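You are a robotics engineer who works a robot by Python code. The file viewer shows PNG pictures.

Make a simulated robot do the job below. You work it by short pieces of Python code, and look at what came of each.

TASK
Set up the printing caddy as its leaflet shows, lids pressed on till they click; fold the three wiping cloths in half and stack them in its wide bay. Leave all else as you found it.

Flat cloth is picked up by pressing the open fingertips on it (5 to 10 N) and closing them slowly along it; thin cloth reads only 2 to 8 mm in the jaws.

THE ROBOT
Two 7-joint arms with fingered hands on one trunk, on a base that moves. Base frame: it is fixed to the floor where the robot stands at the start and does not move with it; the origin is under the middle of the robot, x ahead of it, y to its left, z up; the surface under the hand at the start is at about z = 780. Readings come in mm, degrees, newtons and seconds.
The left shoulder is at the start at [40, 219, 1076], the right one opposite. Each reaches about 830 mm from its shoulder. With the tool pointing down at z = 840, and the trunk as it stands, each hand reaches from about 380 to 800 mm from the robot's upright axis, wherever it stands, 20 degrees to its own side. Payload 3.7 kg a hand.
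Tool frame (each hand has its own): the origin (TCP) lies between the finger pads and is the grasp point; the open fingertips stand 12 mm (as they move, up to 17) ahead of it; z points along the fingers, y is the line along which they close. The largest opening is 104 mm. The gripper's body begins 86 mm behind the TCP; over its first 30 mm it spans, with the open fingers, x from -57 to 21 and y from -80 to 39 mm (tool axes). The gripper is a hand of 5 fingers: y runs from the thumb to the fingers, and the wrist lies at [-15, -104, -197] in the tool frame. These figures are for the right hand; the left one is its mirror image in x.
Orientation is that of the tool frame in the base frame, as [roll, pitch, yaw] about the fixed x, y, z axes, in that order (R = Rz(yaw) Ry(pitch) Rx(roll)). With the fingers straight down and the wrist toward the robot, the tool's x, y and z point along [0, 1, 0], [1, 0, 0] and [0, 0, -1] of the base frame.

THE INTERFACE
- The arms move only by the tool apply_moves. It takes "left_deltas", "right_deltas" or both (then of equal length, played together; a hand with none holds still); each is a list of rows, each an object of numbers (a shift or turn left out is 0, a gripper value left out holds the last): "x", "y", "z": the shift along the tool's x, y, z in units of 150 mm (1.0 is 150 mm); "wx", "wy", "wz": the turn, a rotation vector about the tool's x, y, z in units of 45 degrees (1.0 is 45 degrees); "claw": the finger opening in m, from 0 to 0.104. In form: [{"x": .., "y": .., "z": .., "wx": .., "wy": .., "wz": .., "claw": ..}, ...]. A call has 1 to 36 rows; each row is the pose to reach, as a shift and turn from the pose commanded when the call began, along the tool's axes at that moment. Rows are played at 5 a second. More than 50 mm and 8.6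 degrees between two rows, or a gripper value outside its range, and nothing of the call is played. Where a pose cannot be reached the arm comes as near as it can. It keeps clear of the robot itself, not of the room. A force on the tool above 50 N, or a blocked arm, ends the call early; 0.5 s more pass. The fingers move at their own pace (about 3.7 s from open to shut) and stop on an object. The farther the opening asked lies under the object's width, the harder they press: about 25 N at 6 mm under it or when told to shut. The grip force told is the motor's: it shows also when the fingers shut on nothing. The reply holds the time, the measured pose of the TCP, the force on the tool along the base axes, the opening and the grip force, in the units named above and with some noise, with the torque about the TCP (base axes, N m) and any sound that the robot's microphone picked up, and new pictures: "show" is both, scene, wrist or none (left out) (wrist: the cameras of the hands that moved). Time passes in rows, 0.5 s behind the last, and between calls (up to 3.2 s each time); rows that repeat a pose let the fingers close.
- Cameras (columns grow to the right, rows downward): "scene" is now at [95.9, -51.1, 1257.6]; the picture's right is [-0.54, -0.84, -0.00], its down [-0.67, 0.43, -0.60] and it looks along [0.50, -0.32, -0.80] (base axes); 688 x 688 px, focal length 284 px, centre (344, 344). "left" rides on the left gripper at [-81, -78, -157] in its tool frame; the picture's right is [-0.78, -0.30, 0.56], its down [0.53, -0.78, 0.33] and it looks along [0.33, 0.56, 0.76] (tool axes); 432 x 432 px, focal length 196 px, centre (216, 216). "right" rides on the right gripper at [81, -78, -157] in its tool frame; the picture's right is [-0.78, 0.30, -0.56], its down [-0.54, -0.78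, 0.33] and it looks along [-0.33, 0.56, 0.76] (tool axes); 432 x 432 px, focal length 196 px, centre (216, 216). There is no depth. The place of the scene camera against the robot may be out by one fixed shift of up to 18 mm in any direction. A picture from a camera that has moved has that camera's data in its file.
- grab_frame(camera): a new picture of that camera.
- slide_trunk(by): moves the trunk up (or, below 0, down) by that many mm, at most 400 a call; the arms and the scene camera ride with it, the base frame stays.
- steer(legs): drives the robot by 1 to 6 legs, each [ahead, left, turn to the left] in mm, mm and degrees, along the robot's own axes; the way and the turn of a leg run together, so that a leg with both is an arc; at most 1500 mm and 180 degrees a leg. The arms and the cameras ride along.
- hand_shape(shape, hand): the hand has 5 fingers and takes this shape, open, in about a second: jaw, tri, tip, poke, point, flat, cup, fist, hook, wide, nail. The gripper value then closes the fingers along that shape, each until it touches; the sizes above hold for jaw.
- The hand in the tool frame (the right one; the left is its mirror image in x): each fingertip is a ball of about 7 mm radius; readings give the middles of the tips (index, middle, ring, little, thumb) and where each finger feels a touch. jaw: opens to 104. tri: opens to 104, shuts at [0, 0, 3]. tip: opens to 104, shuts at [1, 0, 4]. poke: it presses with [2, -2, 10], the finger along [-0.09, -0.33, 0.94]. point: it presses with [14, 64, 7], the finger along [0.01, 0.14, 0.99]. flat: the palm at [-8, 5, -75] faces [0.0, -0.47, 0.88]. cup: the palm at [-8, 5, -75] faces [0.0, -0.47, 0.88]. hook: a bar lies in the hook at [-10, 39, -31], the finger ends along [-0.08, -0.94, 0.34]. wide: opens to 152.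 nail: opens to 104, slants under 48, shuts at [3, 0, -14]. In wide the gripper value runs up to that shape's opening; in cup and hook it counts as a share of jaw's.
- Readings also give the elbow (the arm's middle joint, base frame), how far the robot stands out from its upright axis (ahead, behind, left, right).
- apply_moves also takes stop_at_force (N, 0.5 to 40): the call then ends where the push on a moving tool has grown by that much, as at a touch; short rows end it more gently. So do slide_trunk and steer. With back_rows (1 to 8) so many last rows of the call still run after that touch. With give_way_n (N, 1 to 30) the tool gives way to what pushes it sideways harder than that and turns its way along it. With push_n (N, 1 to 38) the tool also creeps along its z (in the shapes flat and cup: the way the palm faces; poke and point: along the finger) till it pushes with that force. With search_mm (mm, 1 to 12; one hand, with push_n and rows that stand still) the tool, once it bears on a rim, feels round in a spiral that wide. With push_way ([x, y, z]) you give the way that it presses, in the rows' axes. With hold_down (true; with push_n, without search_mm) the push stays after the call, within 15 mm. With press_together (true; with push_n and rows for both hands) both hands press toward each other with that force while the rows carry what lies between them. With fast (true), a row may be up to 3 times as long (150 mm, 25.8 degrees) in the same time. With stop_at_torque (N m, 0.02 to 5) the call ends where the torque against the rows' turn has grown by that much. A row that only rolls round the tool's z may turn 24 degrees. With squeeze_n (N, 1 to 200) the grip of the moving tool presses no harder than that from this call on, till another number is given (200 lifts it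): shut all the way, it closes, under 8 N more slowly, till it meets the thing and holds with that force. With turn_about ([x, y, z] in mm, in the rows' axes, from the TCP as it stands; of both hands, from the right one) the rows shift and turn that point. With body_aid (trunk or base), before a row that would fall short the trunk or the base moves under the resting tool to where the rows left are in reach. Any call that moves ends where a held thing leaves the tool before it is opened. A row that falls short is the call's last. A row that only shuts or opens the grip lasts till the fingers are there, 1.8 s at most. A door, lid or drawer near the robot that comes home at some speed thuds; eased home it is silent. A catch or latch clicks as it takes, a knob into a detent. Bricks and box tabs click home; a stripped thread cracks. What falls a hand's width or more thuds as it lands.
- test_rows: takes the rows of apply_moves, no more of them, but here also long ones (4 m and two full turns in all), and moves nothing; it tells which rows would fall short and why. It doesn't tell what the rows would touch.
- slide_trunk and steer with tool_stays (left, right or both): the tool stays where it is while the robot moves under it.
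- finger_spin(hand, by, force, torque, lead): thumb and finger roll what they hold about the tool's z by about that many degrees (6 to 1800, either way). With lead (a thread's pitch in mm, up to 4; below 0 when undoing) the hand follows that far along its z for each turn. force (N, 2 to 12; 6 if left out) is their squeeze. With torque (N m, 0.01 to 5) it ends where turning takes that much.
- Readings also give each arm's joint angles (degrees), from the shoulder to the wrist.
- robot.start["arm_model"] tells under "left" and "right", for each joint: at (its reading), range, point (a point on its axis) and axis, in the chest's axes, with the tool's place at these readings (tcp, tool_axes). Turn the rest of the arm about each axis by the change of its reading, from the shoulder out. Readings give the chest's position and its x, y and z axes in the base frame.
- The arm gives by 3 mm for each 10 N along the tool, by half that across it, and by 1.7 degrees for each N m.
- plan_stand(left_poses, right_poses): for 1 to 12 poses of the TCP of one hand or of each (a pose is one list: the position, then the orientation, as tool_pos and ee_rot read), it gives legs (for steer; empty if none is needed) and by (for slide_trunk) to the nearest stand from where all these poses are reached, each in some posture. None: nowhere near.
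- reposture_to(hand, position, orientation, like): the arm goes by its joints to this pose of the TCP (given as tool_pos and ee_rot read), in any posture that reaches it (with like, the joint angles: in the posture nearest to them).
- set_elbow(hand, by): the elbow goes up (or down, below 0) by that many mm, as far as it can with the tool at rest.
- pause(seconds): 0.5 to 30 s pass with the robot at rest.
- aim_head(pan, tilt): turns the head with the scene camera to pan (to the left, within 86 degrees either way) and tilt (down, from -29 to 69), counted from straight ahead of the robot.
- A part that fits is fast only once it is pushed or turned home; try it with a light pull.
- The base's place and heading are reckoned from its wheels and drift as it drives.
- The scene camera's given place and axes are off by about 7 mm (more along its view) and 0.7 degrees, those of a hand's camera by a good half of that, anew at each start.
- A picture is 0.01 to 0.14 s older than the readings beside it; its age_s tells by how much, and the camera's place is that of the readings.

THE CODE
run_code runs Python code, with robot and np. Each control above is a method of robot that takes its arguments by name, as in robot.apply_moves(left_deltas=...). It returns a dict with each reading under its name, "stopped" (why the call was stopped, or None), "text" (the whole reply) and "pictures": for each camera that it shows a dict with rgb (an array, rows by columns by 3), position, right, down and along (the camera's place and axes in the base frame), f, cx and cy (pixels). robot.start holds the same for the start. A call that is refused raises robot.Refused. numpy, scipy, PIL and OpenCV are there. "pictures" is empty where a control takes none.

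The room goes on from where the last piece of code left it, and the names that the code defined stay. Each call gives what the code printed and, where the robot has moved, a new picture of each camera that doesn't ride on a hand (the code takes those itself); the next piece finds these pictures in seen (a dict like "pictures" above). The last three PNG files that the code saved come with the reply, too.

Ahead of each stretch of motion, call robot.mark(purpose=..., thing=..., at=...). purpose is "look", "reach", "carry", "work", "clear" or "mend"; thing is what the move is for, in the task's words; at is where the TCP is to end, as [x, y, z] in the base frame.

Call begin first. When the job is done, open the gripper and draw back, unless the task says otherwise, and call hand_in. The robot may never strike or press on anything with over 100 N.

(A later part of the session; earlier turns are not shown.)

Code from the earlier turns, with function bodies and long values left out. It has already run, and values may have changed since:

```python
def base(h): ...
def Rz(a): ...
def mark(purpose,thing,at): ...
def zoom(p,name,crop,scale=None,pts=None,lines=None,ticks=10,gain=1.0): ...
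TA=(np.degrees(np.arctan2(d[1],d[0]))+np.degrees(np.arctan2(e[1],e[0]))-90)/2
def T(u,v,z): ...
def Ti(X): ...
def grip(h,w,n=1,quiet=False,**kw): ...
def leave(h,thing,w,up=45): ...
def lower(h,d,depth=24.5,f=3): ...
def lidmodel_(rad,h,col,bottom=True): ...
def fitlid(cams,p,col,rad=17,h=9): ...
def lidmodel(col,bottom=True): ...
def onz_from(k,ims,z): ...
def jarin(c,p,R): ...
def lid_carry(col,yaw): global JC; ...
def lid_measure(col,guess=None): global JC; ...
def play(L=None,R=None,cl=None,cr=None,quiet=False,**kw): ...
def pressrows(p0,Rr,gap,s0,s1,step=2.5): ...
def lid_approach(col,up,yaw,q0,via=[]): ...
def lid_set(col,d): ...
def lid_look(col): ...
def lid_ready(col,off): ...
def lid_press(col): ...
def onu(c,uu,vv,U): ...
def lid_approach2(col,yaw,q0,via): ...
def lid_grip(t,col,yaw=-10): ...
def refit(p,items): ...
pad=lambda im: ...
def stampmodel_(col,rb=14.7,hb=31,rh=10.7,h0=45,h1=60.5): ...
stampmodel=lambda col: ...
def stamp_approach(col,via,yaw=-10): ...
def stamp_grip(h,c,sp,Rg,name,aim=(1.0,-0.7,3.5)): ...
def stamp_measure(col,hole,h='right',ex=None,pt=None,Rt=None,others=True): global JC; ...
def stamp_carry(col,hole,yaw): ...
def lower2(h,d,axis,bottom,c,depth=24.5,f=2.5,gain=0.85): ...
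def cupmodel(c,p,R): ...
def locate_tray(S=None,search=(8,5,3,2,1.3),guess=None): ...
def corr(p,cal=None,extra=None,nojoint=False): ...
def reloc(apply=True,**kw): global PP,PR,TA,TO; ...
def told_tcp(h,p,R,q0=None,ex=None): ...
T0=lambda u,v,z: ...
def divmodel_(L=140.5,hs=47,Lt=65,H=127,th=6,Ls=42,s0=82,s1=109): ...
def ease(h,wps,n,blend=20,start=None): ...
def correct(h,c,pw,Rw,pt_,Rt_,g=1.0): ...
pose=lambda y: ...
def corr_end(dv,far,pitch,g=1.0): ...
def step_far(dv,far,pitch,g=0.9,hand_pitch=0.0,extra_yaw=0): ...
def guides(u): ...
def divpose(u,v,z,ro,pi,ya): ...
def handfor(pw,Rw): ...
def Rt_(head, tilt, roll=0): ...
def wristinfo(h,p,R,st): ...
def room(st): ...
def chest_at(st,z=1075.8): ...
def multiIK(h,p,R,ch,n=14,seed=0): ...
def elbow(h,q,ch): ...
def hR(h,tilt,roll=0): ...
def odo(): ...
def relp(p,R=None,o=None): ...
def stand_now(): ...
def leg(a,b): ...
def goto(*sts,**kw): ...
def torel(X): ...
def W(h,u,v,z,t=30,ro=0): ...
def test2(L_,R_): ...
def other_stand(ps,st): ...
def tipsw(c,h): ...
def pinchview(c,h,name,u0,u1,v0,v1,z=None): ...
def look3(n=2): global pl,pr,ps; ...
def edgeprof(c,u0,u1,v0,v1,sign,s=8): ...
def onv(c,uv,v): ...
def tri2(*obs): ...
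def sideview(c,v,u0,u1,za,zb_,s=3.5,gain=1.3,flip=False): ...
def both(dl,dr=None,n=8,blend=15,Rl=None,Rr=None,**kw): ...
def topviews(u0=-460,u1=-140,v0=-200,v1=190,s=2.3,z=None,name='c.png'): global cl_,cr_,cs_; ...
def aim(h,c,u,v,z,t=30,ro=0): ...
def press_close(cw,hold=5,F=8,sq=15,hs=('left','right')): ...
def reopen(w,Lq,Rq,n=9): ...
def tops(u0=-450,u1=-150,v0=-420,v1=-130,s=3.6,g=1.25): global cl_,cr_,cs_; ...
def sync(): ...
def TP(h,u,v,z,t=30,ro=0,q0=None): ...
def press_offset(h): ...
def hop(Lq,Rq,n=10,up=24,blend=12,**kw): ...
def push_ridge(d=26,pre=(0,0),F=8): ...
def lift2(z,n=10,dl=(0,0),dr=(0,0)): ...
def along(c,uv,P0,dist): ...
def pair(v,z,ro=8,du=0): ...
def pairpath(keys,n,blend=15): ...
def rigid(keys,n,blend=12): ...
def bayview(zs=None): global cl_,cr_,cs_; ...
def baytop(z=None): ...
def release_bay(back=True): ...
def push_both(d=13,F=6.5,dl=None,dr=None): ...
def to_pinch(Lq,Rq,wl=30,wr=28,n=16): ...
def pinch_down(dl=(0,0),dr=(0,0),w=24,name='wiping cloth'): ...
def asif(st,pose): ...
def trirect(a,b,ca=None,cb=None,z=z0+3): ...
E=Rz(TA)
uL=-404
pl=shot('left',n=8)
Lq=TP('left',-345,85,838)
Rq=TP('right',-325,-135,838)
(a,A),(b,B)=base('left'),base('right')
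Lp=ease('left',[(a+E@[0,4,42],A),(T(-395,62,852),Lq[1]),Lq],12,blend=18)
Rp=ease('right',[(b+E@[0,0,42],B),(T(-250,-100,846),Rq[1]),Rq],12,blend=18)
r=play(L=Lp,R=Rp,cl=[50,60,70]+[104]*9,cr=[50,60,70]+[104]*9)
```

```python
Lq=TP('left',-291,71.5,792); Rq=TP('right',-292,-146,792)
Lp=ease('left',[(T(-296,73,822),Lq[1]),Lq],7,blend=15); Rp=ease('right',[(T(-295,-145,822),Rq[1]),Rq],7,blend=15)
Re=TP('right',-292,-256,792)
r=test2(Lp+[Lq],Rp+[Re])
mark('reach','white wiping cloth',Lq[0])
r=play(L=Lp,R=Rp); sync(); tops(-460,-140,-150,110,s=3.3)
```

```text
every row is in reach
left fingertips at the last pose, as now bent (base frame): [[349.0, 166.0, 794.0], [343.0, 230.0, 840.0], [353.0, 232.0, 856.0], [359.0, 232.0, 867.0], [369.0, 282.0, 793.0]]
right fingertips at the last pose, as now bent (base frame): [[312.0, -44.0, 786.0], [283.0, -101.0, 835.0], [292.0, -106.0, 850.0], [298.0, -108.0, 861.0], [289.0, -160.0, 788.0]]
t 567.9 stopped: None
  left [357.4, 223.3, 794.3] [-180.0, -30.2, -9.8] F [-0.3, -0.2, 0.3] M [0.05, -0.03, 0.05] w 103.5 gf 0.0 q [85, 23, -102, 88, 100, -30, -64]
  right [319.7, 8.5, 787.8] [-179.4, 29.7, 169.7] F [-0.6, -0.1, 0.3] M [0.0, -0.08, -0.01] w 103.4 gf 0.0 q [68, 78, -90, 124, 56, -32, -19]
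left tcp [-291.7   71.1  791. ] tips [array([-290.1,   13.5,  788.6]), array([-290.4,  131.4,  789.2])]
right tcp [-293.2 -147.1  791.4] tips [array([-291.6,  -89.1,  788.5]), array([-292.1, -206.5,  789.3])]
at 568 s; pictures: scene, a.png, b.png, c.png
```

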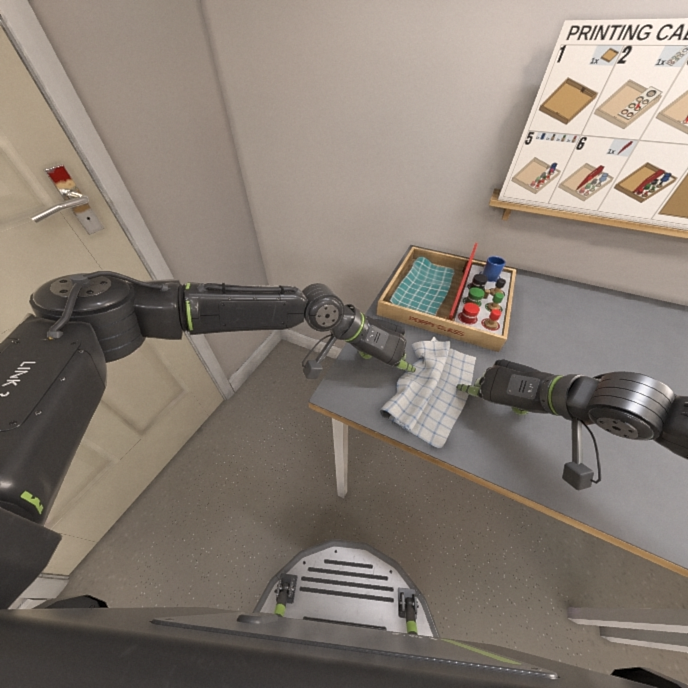

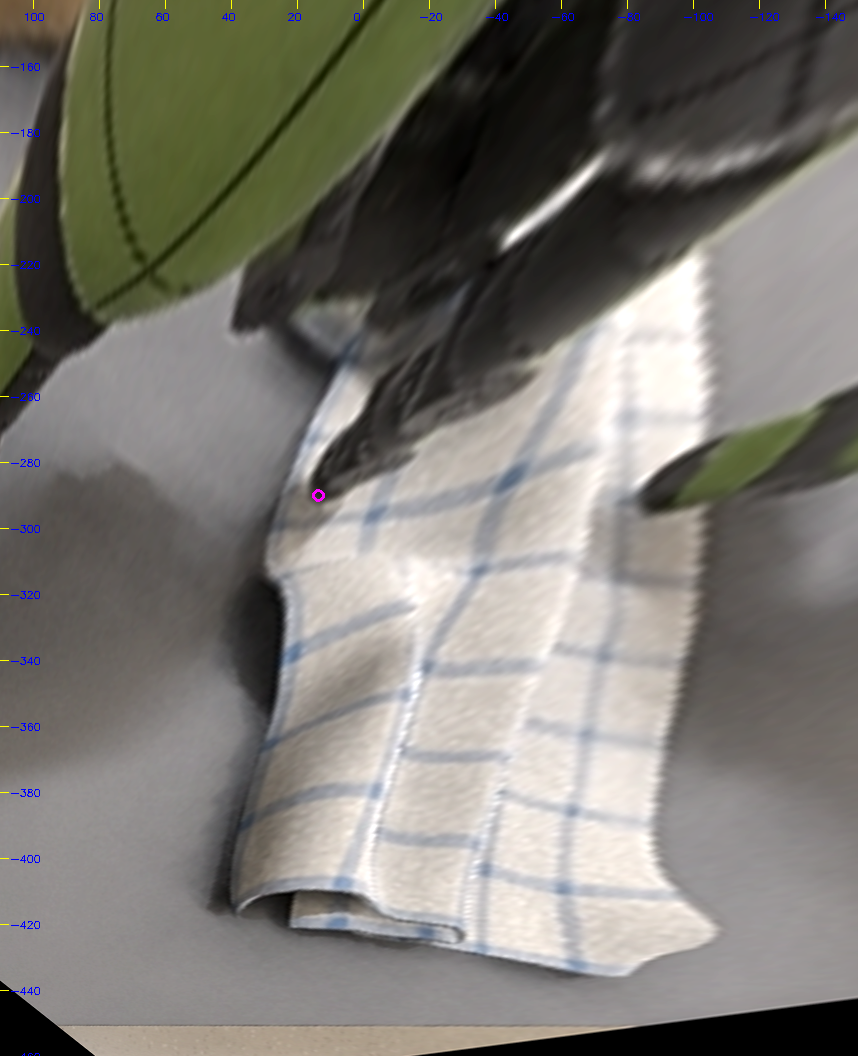

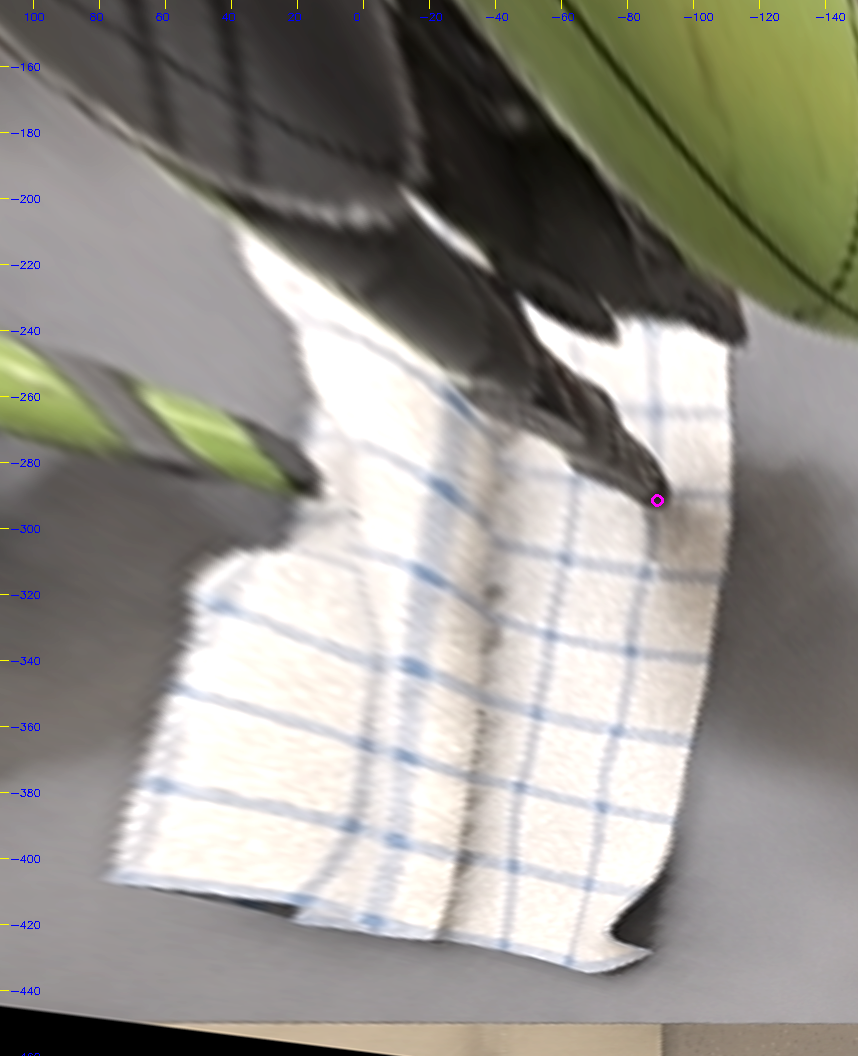

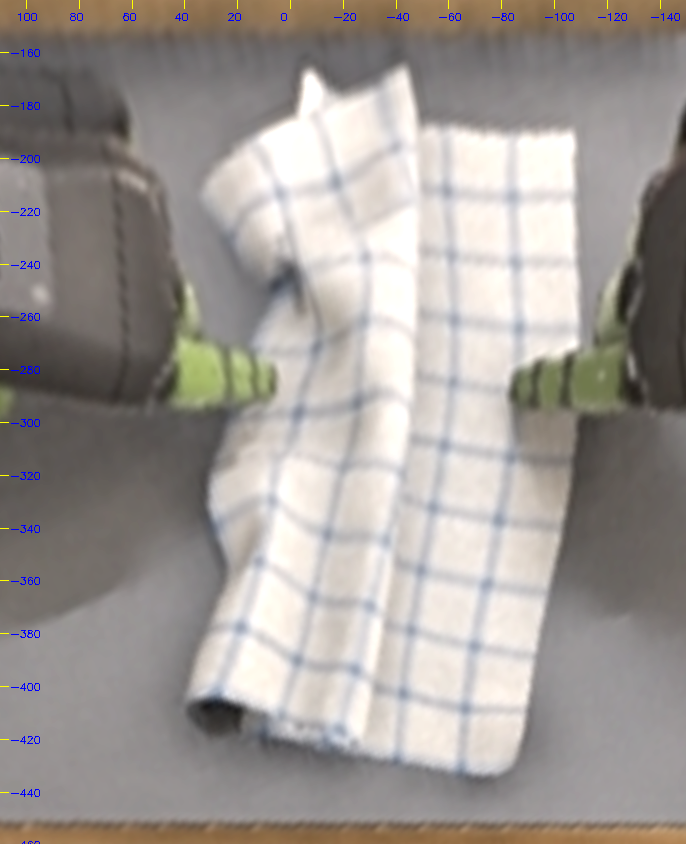

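```python
sync(); (a,A),(b,B)=base('left'),base('right')
s=np.array([0]*3+list(np.cumsum([5,9,12,13,13,13,13,12,10,6,3]))+[109.])
mark('work','white wiping cloth',b+E@[0,-109,0])
r=play(L=[(a,A)]*len(s),R=[(b+E@[0,-x,0],B) for x in s],push_n=6.5); sync()
tops(-460,-140,-250,70,s=3.1)
```

```text
t 571.6 stopped: None
  left [361.8, 222.8, 791.2] [179.7, -30.6, -9.8] F [-1.4, 1.0, 6.2] M [0.08, -0.02, -0.02] w 88.5 gf 0.1 q [84, 22, -101, 86, 101, -31, -66]
  right [304.7, -96.3, 785.0] [179.9, 30.3, 169.2] F [0.4, 4.1, 6.0] M [0.24, -0.17, -0.09] w 98.1 gf 0.0 q [66, 93, -91, 119, 92, -22, -61]
  > left_touch: [-, -, -, -, [-3.2, -64.0, 7.2]]
  > right_touch: [-, -, -, -, [3.4, -58.4, 7.9]]
left tcp [-286.8   69.5  788.7] tips [array([-285.6,   10.2,  786.8]), array([-285.4,  127.3,  788.6])]
right tcp [-288.7 -253.6  788. ] tips [array([-286.9, -195.9,  786.6]), array([-287.7, -312.1,  785.5])]
at 578 s; pictures: scene, a.png, b.png, c.png
```

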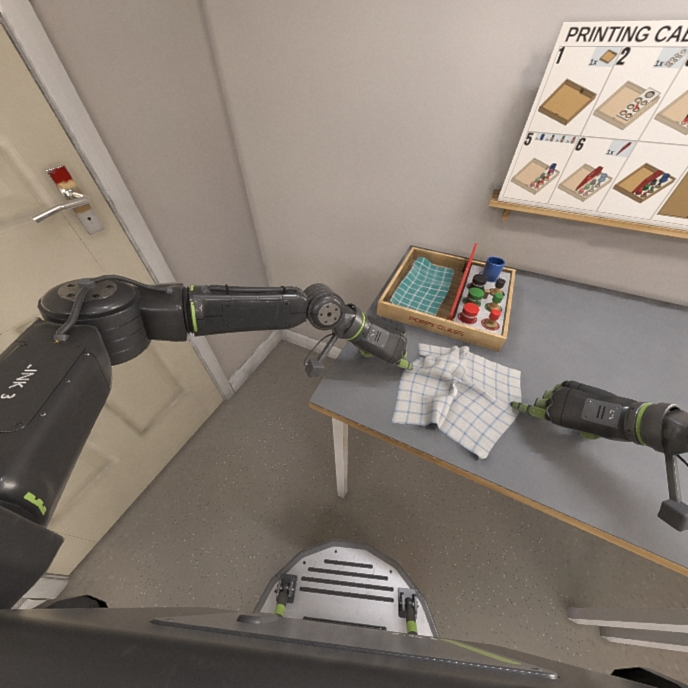

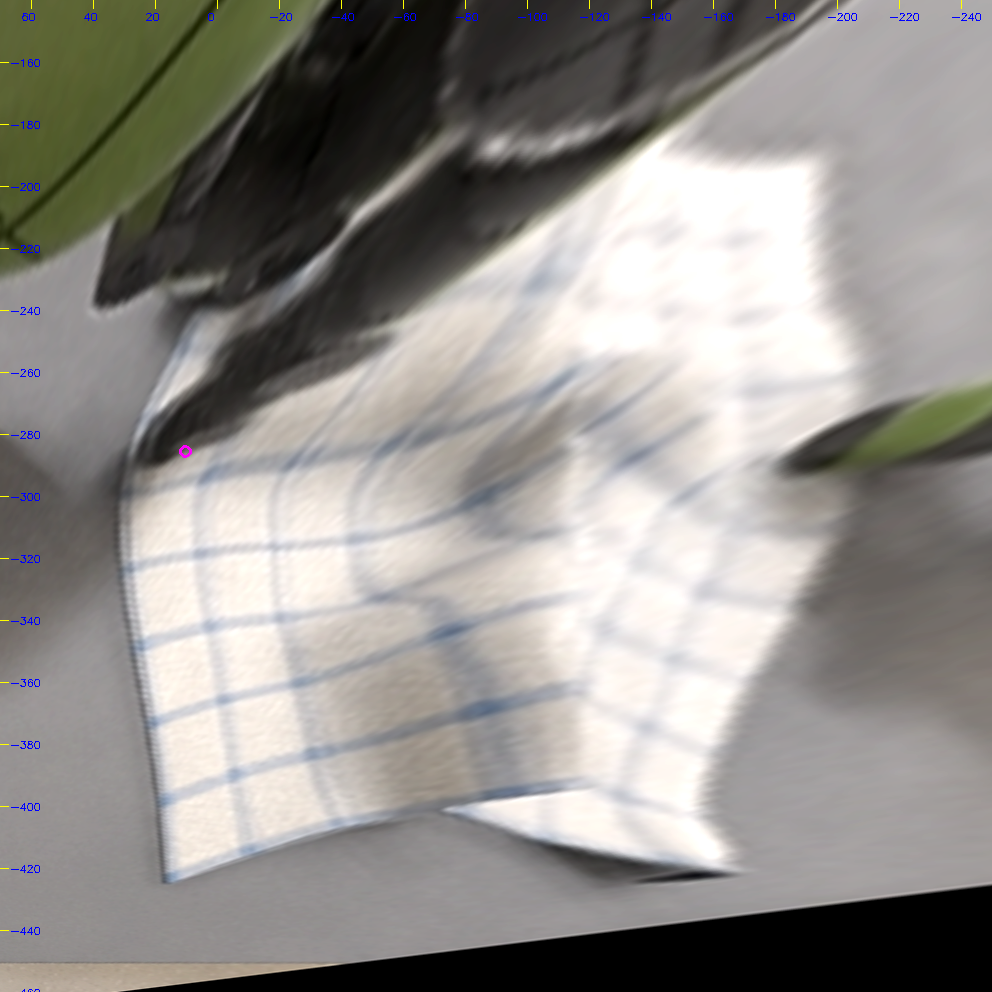

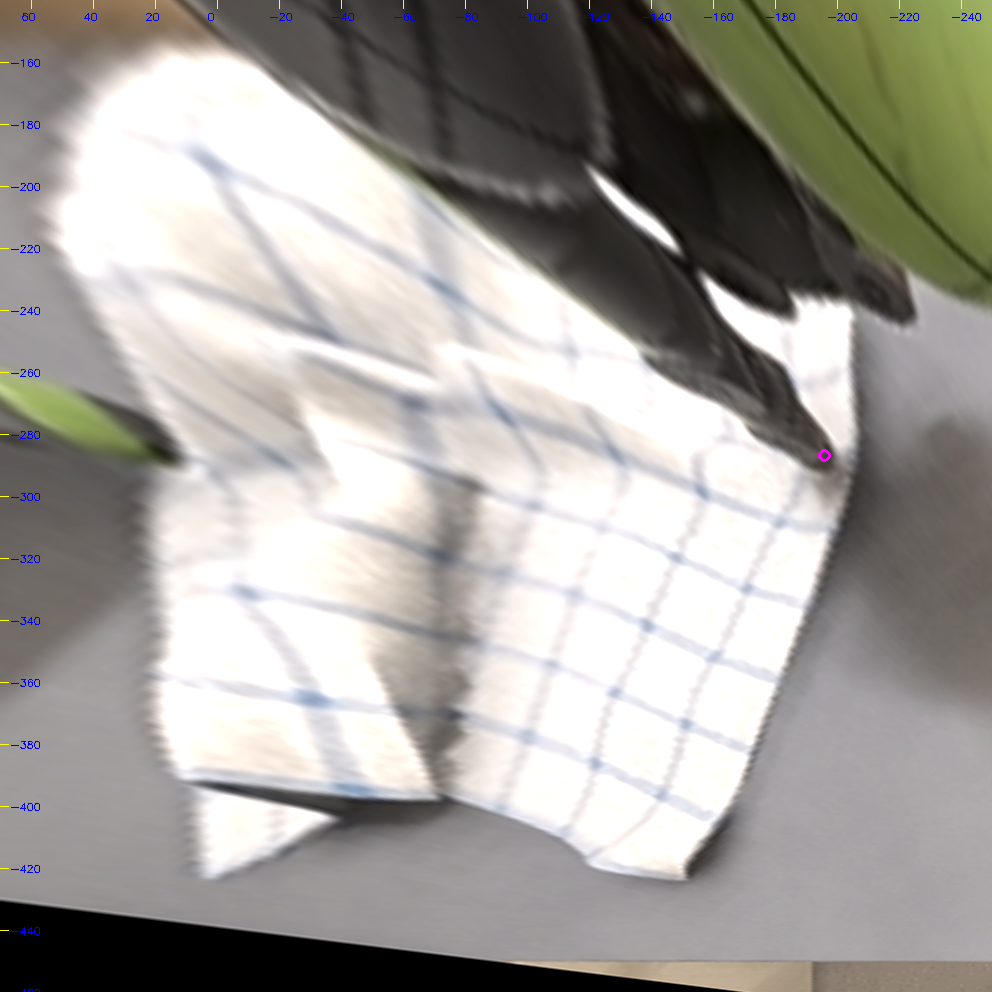

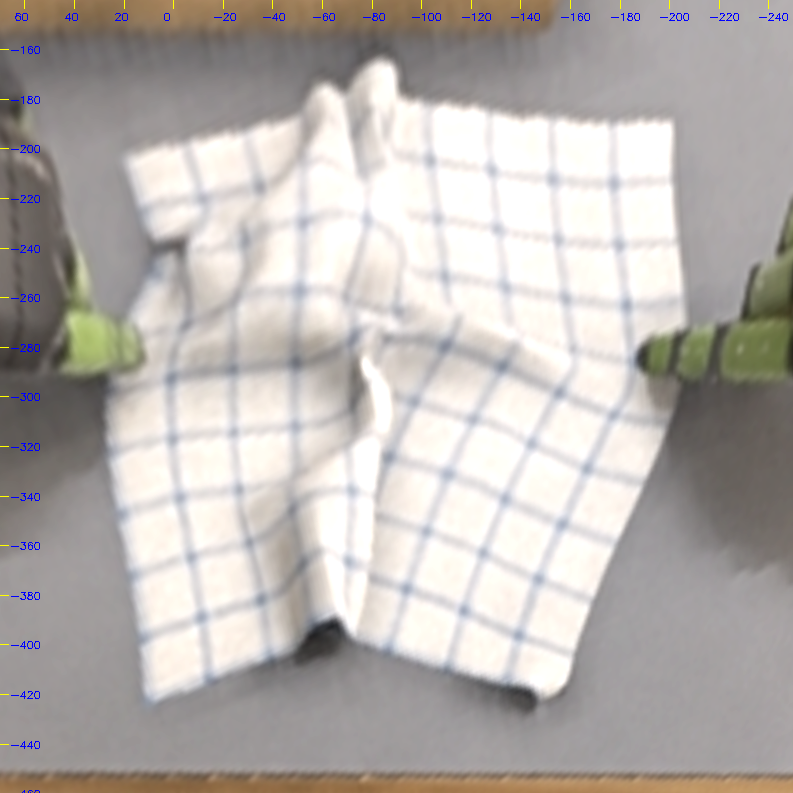

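```python
Lq=TP('left',-406,3+58,792); Rq=TP('right',-398,-147-58,792)
Lp,Rp=hop(Lq,Rq,n=10,up=24)
r=test2(Lp+[TP('left',-408,85,790)],Rp+[TP('right',-406,-258,790)])
if 'every row is in reach' in r['text']:
    mark('reach','white wiping cloth',Lq[0])
    r=play(L=Lp,R=Rp,cl=104,cr=104); sync(); tops(-460,-140,-250,70,s=3.1)
```

```text
IK residual 3.859441722638303
every row is in reach
left fingertips at the last pose, as now bent (base frame): [[238.0, 208.0, 786.0], [231.0, 265.0, 835.0], [241.0, 266.0, 851.0], [247.0, 266.0, 861.0], [255.0, 312.0, 788.0]]
right fingertips at the last pose, as now bent (base frame): [[199.0, -26.0, 782.0], [171.0, -86.0, 830.0], [180.0, -91.0, 845.0], [187.0, -93.0, 855.0], [178.0, -145.0, 784.0]]
!!  right ended 4.9 mm off
t 582.7 stopped: None
  left [243.0, 234.7, 795.3] [179.7, -30.1, -9.8] F [0.1, 0.3, 0.4] M [0.0, 0.02, 0.01] w 96.6 gf 0.0 q [89, 34, -110, 116, 68, -27, -28]
  right [203.9, -32.5, 789.0] [-179.3, 29.7, 170.1] F [-0.5, 0.2, 0.4] M [-0.04, -0.06, -0.03] w 96.2 gf 0.1 q [67, 99, -99, 143, 43, -25, -14]
left tcp [-407.    61.8  792.6] tips [array([-405.3,    6.2,  789.9]), array([-405.7,  122. ,  790.2])]
right tcp [-399.8 -207.5  792.2] tips [array([-398.4, -149.8,  790.1]), array([-398.3, -267.1,  790.7])]
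at 589 s; pictures: scene, a.png, b.png, c.png
```

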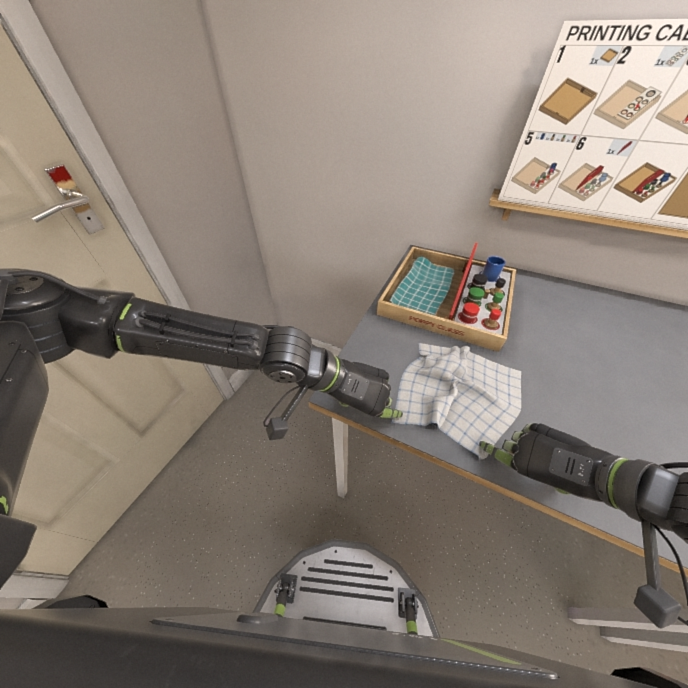

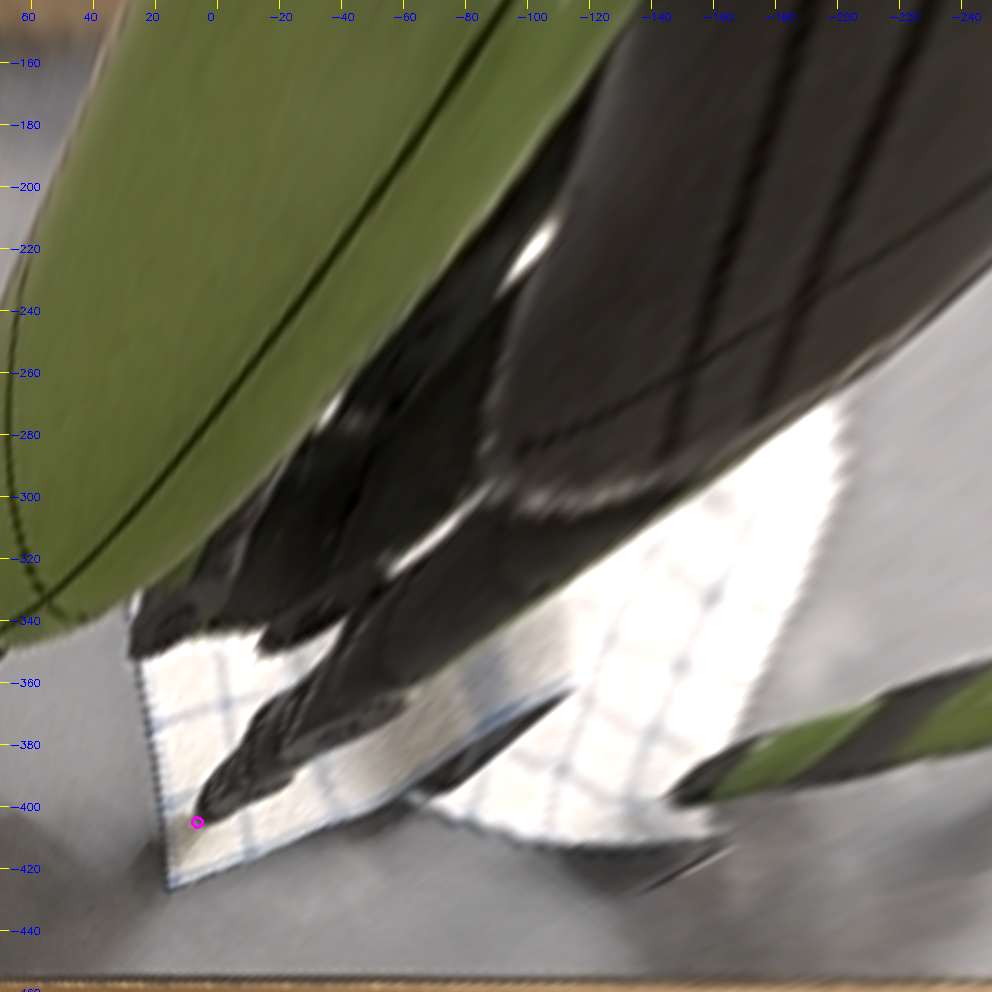

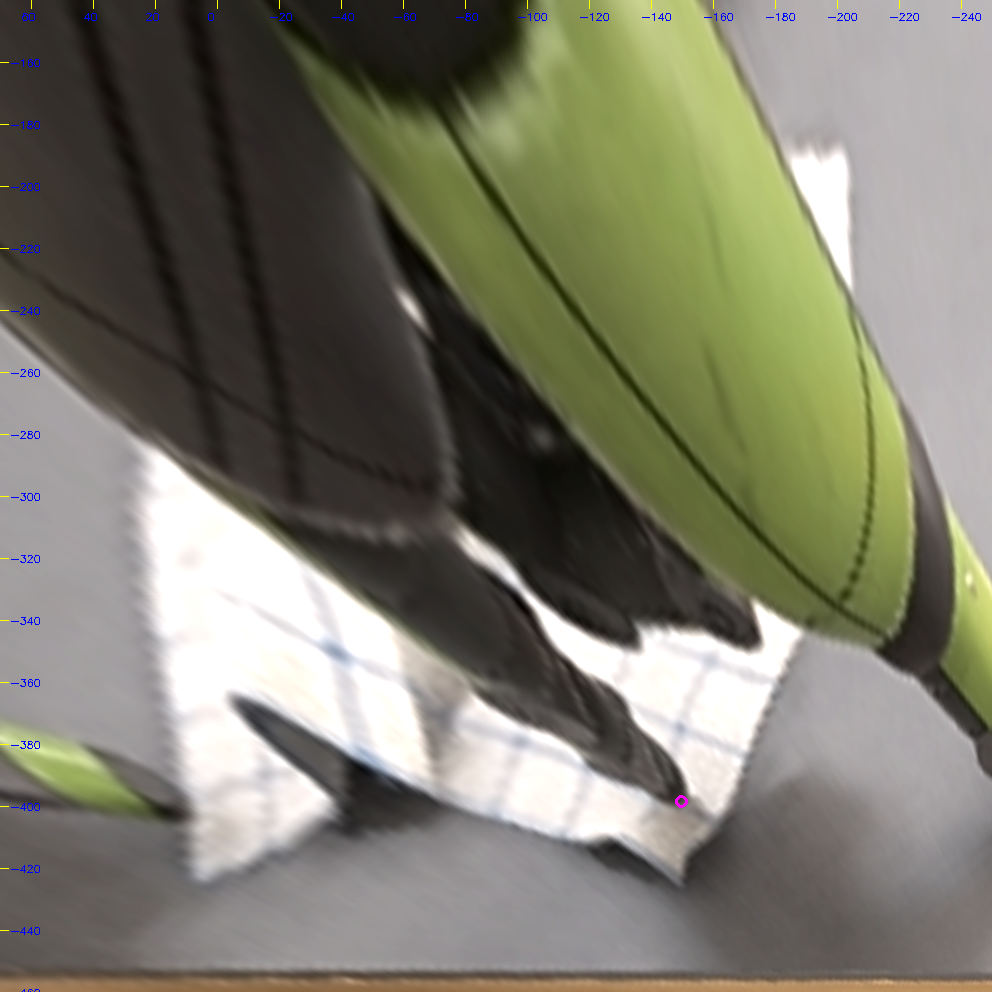

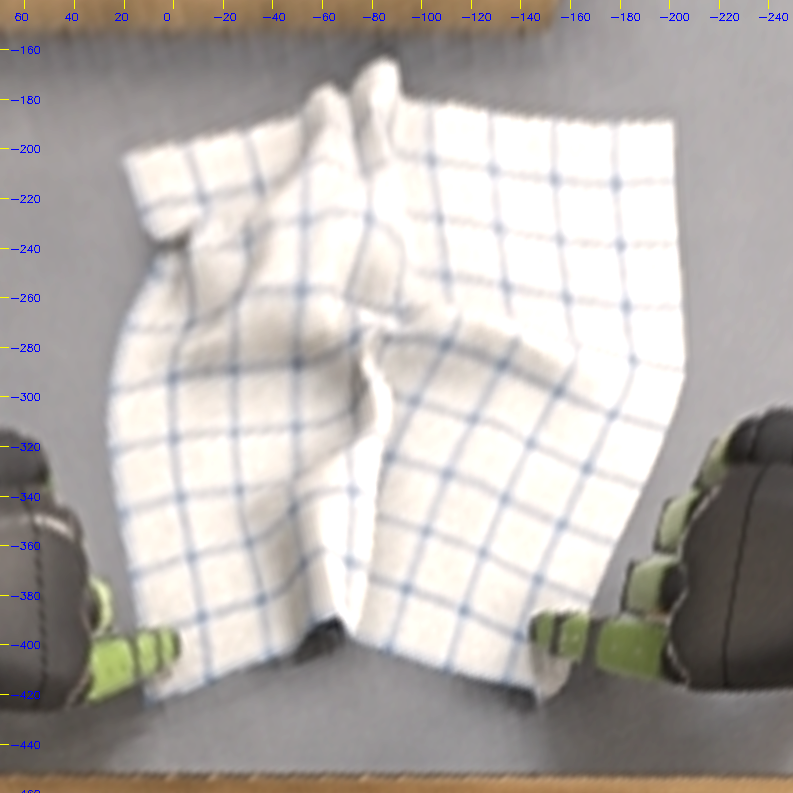

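```python
def spread(dl,dr,pl_=(0,0),pr_=(0,0),n=6,F=6.5):
    E=Rz(TA); sync(); (a,A),(b,B)=base('left'),base('right')
    a=a+E@[pl_[0],pl_[1],0]; b=b+E@[pr_[0],pr_[1],0]
    t=np.arange(1,n+1)/n; v=np.clip(np.minimum(t-0.5/n,1-t+0.5/n)/0.25,0,1)*0.7+0.3; s=[0]*3+list(np.cumsum(v)/v.sum())+[1]
    r=play(L=[(a+E@[dl[0]*x,dl[1]*x,0],A) for x in s],R=[(b+E@[dr[0]*x,dr[1]*x,0],B) for x in s],push_n=F); sync(); return r
mark('work','white wiping cloth',T(-406,-258,790))
r=spread((-6,24),(-11,-54),pl_=(0,-3),pr_=(0,3))
tops(-460,-140,-250,70,s=3.1)
```

```text
t 591.9 stopped: None
  left [245.7, 253.1, 789.5] [179.6, -30.3, -10.1] F [0.4, -3.6, 6.5] M [-0.13, -0.02, -0.06] w 98.2 gf 0.0 q [90, 36, -112, 116, 73, -24, -34]
  right [190.1, -77.8, 784.3] [179.9, 30.1, 170.1] F [1.4, 5.3, 9.6] M [0.27, -0.11, 0.12] w 95.0 gf 0.1 q [54, 108, -93, 140, 60, -12, -36]
  > left_touch: [[-3.3, 59.8, 6.7], -, -, -, [-3.2, -62.6, 7.7]]
  > right_touch: [[2.9, 57.9, 8.6], -, -, -, [2.8, -60.9, 7.0]]
left tcp [-407.5   80.8  786.5] tips [array([-406.7,   21.3,  784.8]), array([-405.6,  141.9,  785.3])]
right tcp [-405.8 -254.5  788. ] tips [array([-404.4, -196.7,  787. ]), array([-404.1, -315.6,  785.8])]
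at 598 s; pictures: scene, a.png, b.png, c.png
```

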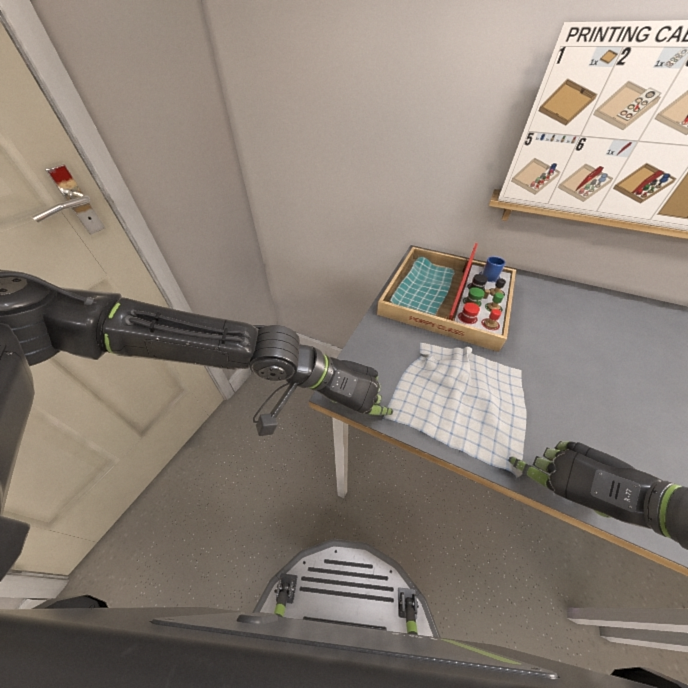

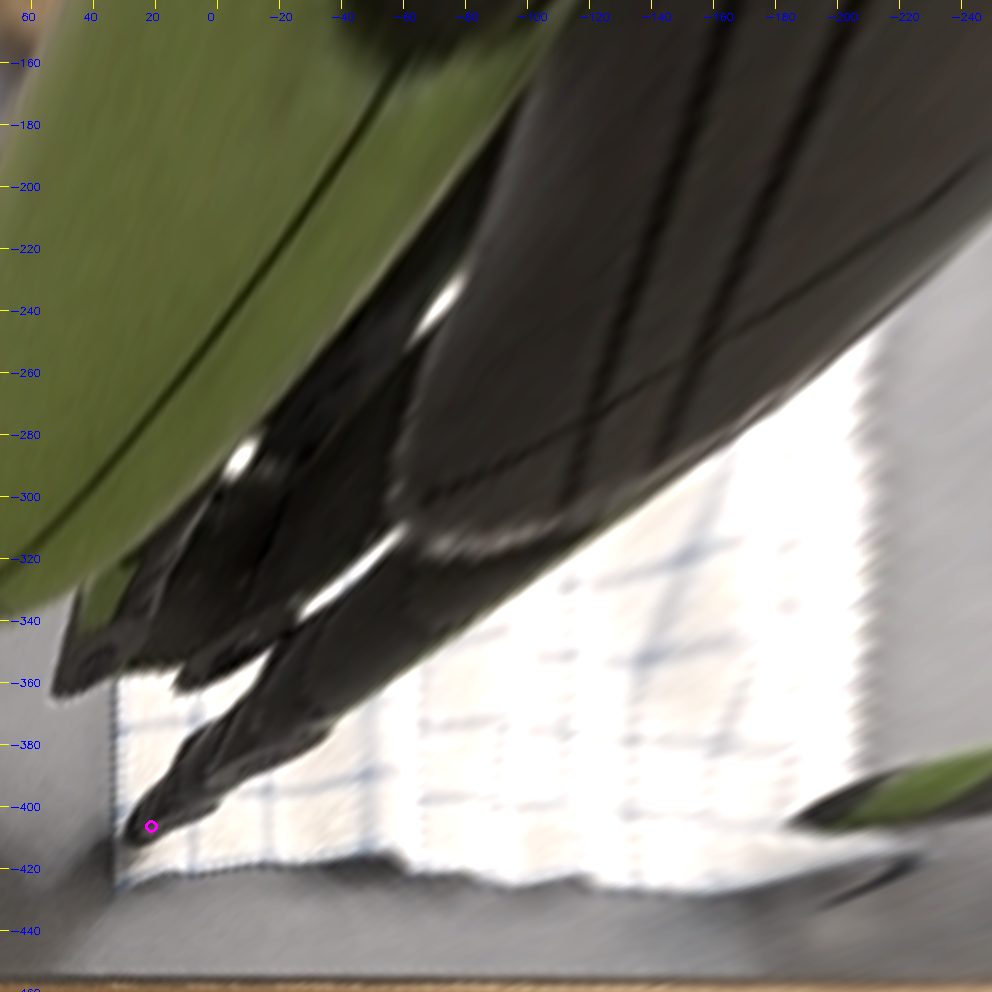

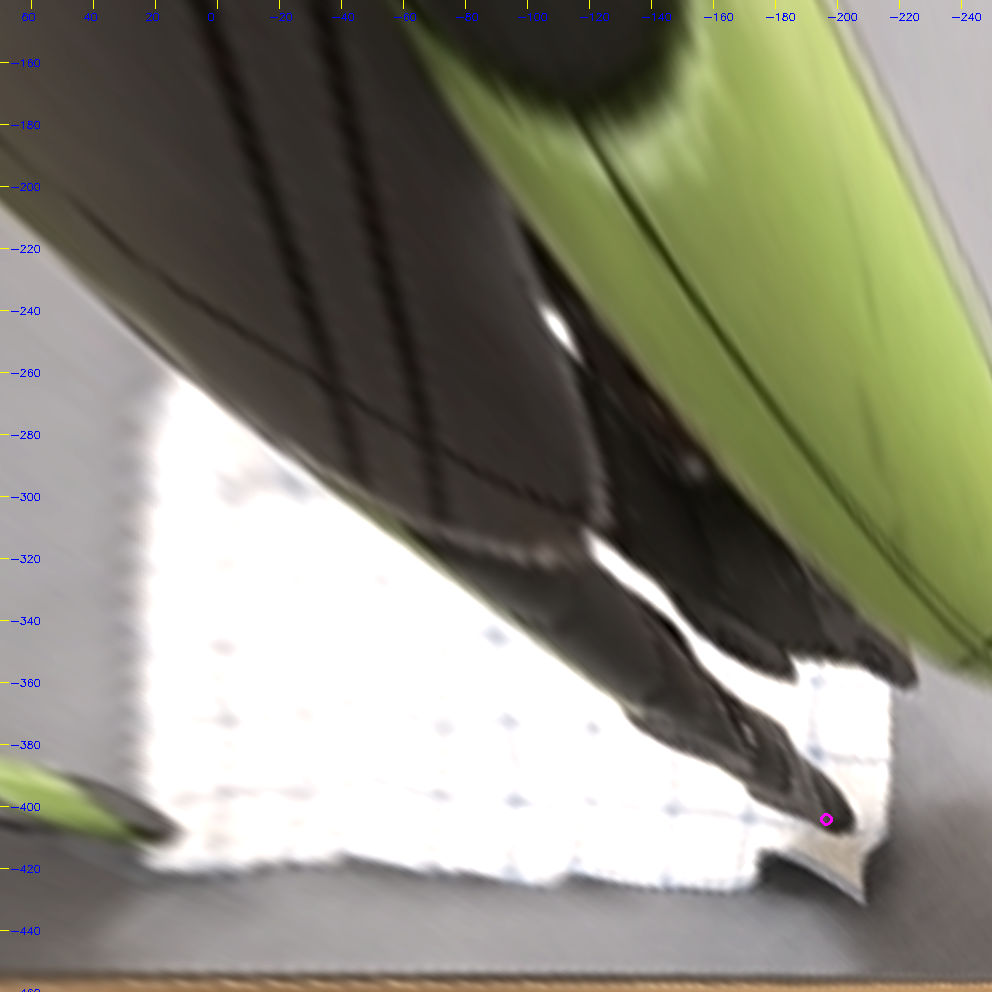

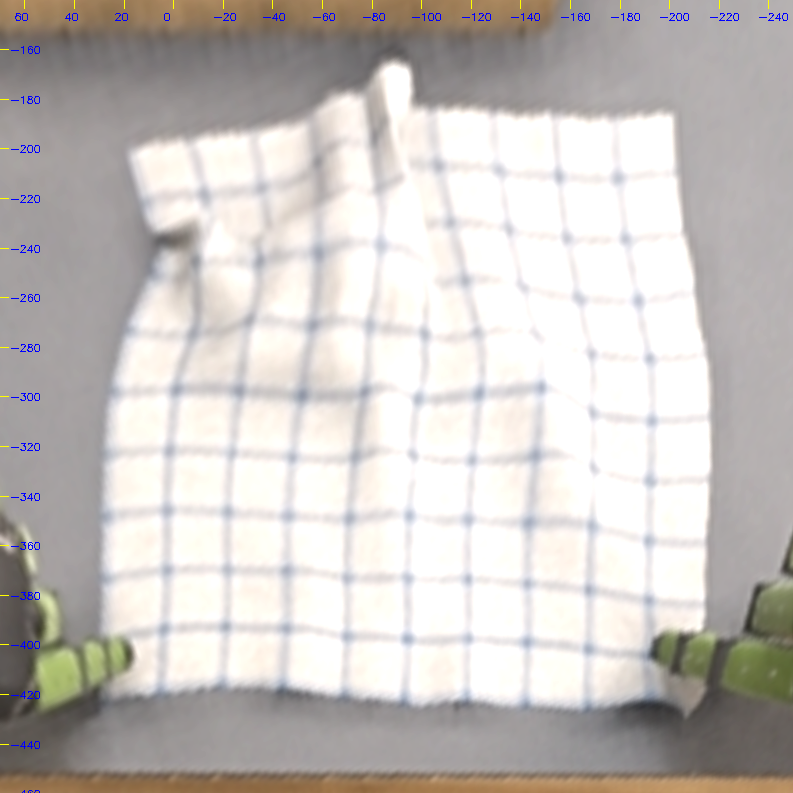

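```python
Lq=TP('left',-215,4+58,792); Rq=TP('right',-208,-187-58,792)
Lp,Rp=hop(Lq,Rq,n=11,up=30,blend=16)
r=test2(Lp+[TP('left',-190,70,790)],Rp+[TP('right',-204,-268,790)])
if 'every row is in reach' in r['text']:
    mark('reach','white wiping cloth',Lq[0])
    r=play(L=Lp,R=Rp,cl=104,cr=104); sync(); tops(-460,-140,-250,70,s=3.1,g=0.95)
```

```text
every row is in reach
left fingertips at the last pose, as now bent (base frame): [[448.0, 147.0, 786.0], [443.0, 213.0, 832.0], [453.0, 215.0, 848.0], [460.0, 214.0, 859.0], [470.0, 261.0, 786.0]]
right fingertips at the last pose, as now bent (base frame): [[395.0, -80.0, 777.0], [368.0, -134.0, 827.0], [377.0, -138.0, 842.0], [383.0, -140.0, 852.0], [373.0, -191.0, 781.0]]
!!  left ended 6.7 mm off
!!  right ended 9.2 mm off
t 603.1 stopped: None
  left [432.2, 202.7, 793.2] [180.0, -29.8, -10.1] F [-0.1, 0.0, 0.5] M [0.03, 0.0, 0.03] w 98.6 gf 0.0 q [80, 10, -94, 63, 111, -40, -82]
  right [384.3, -108.8, 787.6] [-178.7, 29.4, 169.7] F [-0.6, -0.2, 0.6] M [0.01, -0.07, -0.02] w 100.5 gf 0.1 q [50, 82, -65, 103, 100, -34, -70]
left tcp [-214.7   63.5  789.7] tips [array([-213.8,    5.2,  787.8]), array([-213.5,  123.1,  787.8])]
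right tcp [-208.3 -250.3  791.9] tips [array([-207.5, -195.9,  787.6]), array([-207.8, -309.9,  791.3])]
at 603 s; pictures: scene, a.png, b.png, c.png
```

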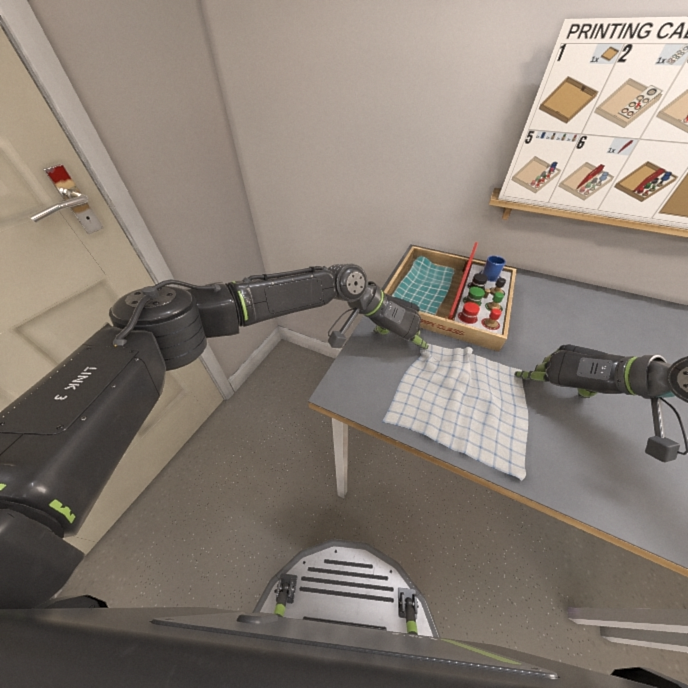

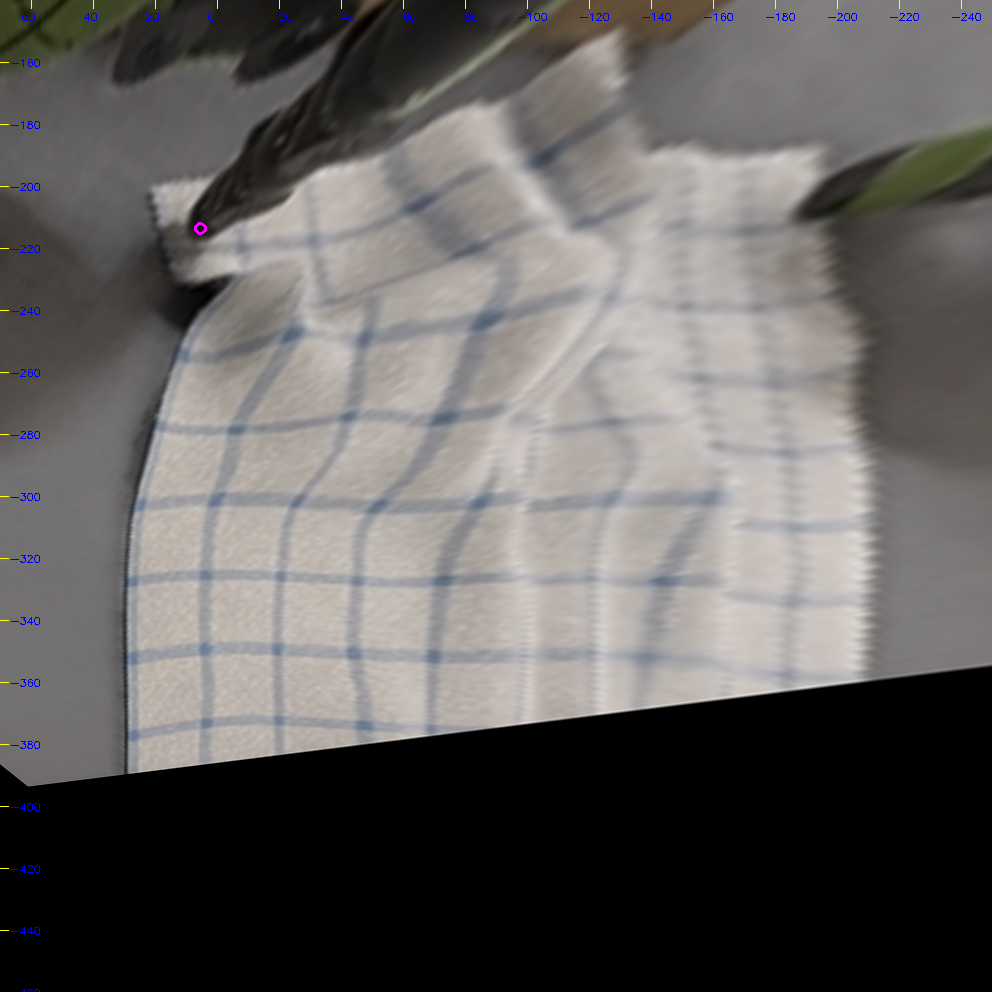

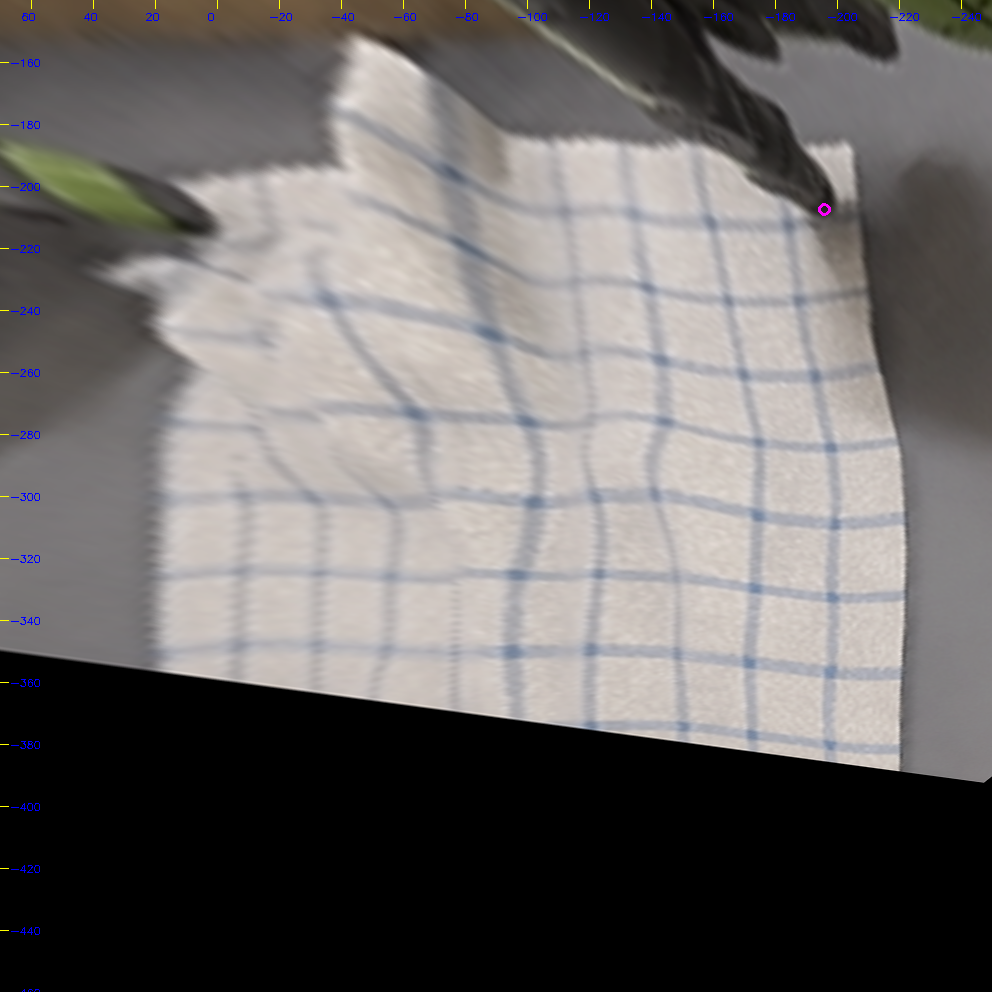

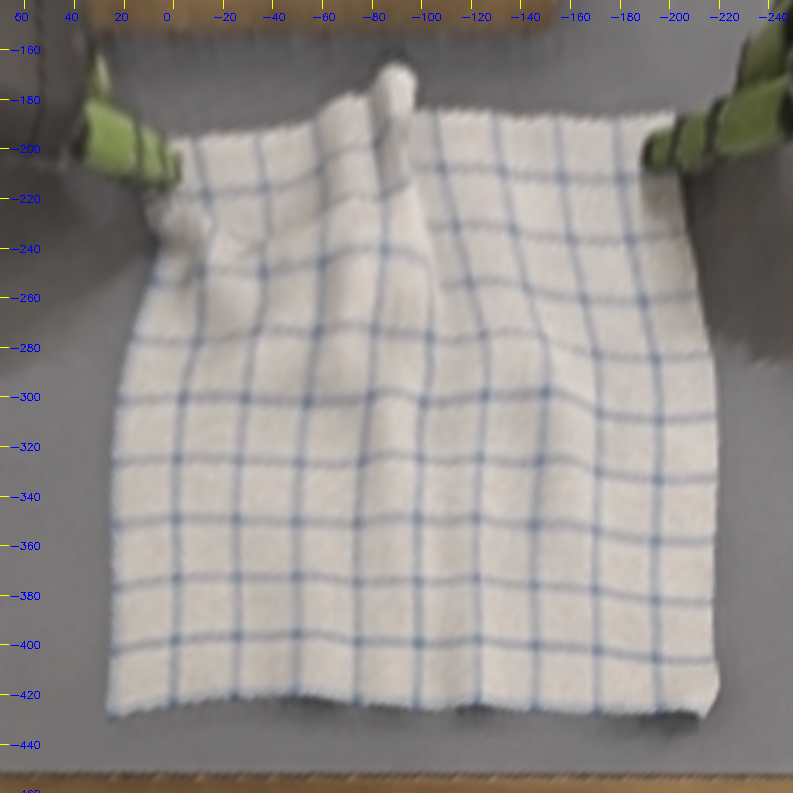

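```python
mark('work','white wiping cloth',T(-190,70,790))
r=spread((23,11),(2,-23),pl_=(0,-1),pr_=(0,6),n=5)
tops(-460,-140,-250,70,s=3.1,g=1.0)
```

```text
t 605.4 stopped: None
  left [457.0, 206.6, 791.9] [179.8, -29.9, -10.1] F [-0.8, -1.3, 2.7] M [-0.18, 0.02, -0.03] w 96.2 gf 0.0 q [79, 6, -90, 52, 114, -45, -90]
  right [387.4, -124.6, 783.3] [-179.2, 29.5, 169.5] F [-0.3, 2.7, 4.8] M [0.13, -0.08, -0.01] w 102.4 gf 0.0 q [48, 82, -64, 100, 105, -33, -76]
  > right_touch: [-, -, -, -, [3.7, -59.5, 8.8]]
left tcp [-190.5   71.8  789.2] tips [array([-189.6,   18. ,  786.8]), array([-190.3,  131.2,  787.9])]
right tcp [-202.1 -264.5  788.4] tips [array([-200.5, -203.1,  788.1]), array([-200.9, -323.8,  786.7])]
at 611 s; pictures: scene, a.png, b.png, c.png
```

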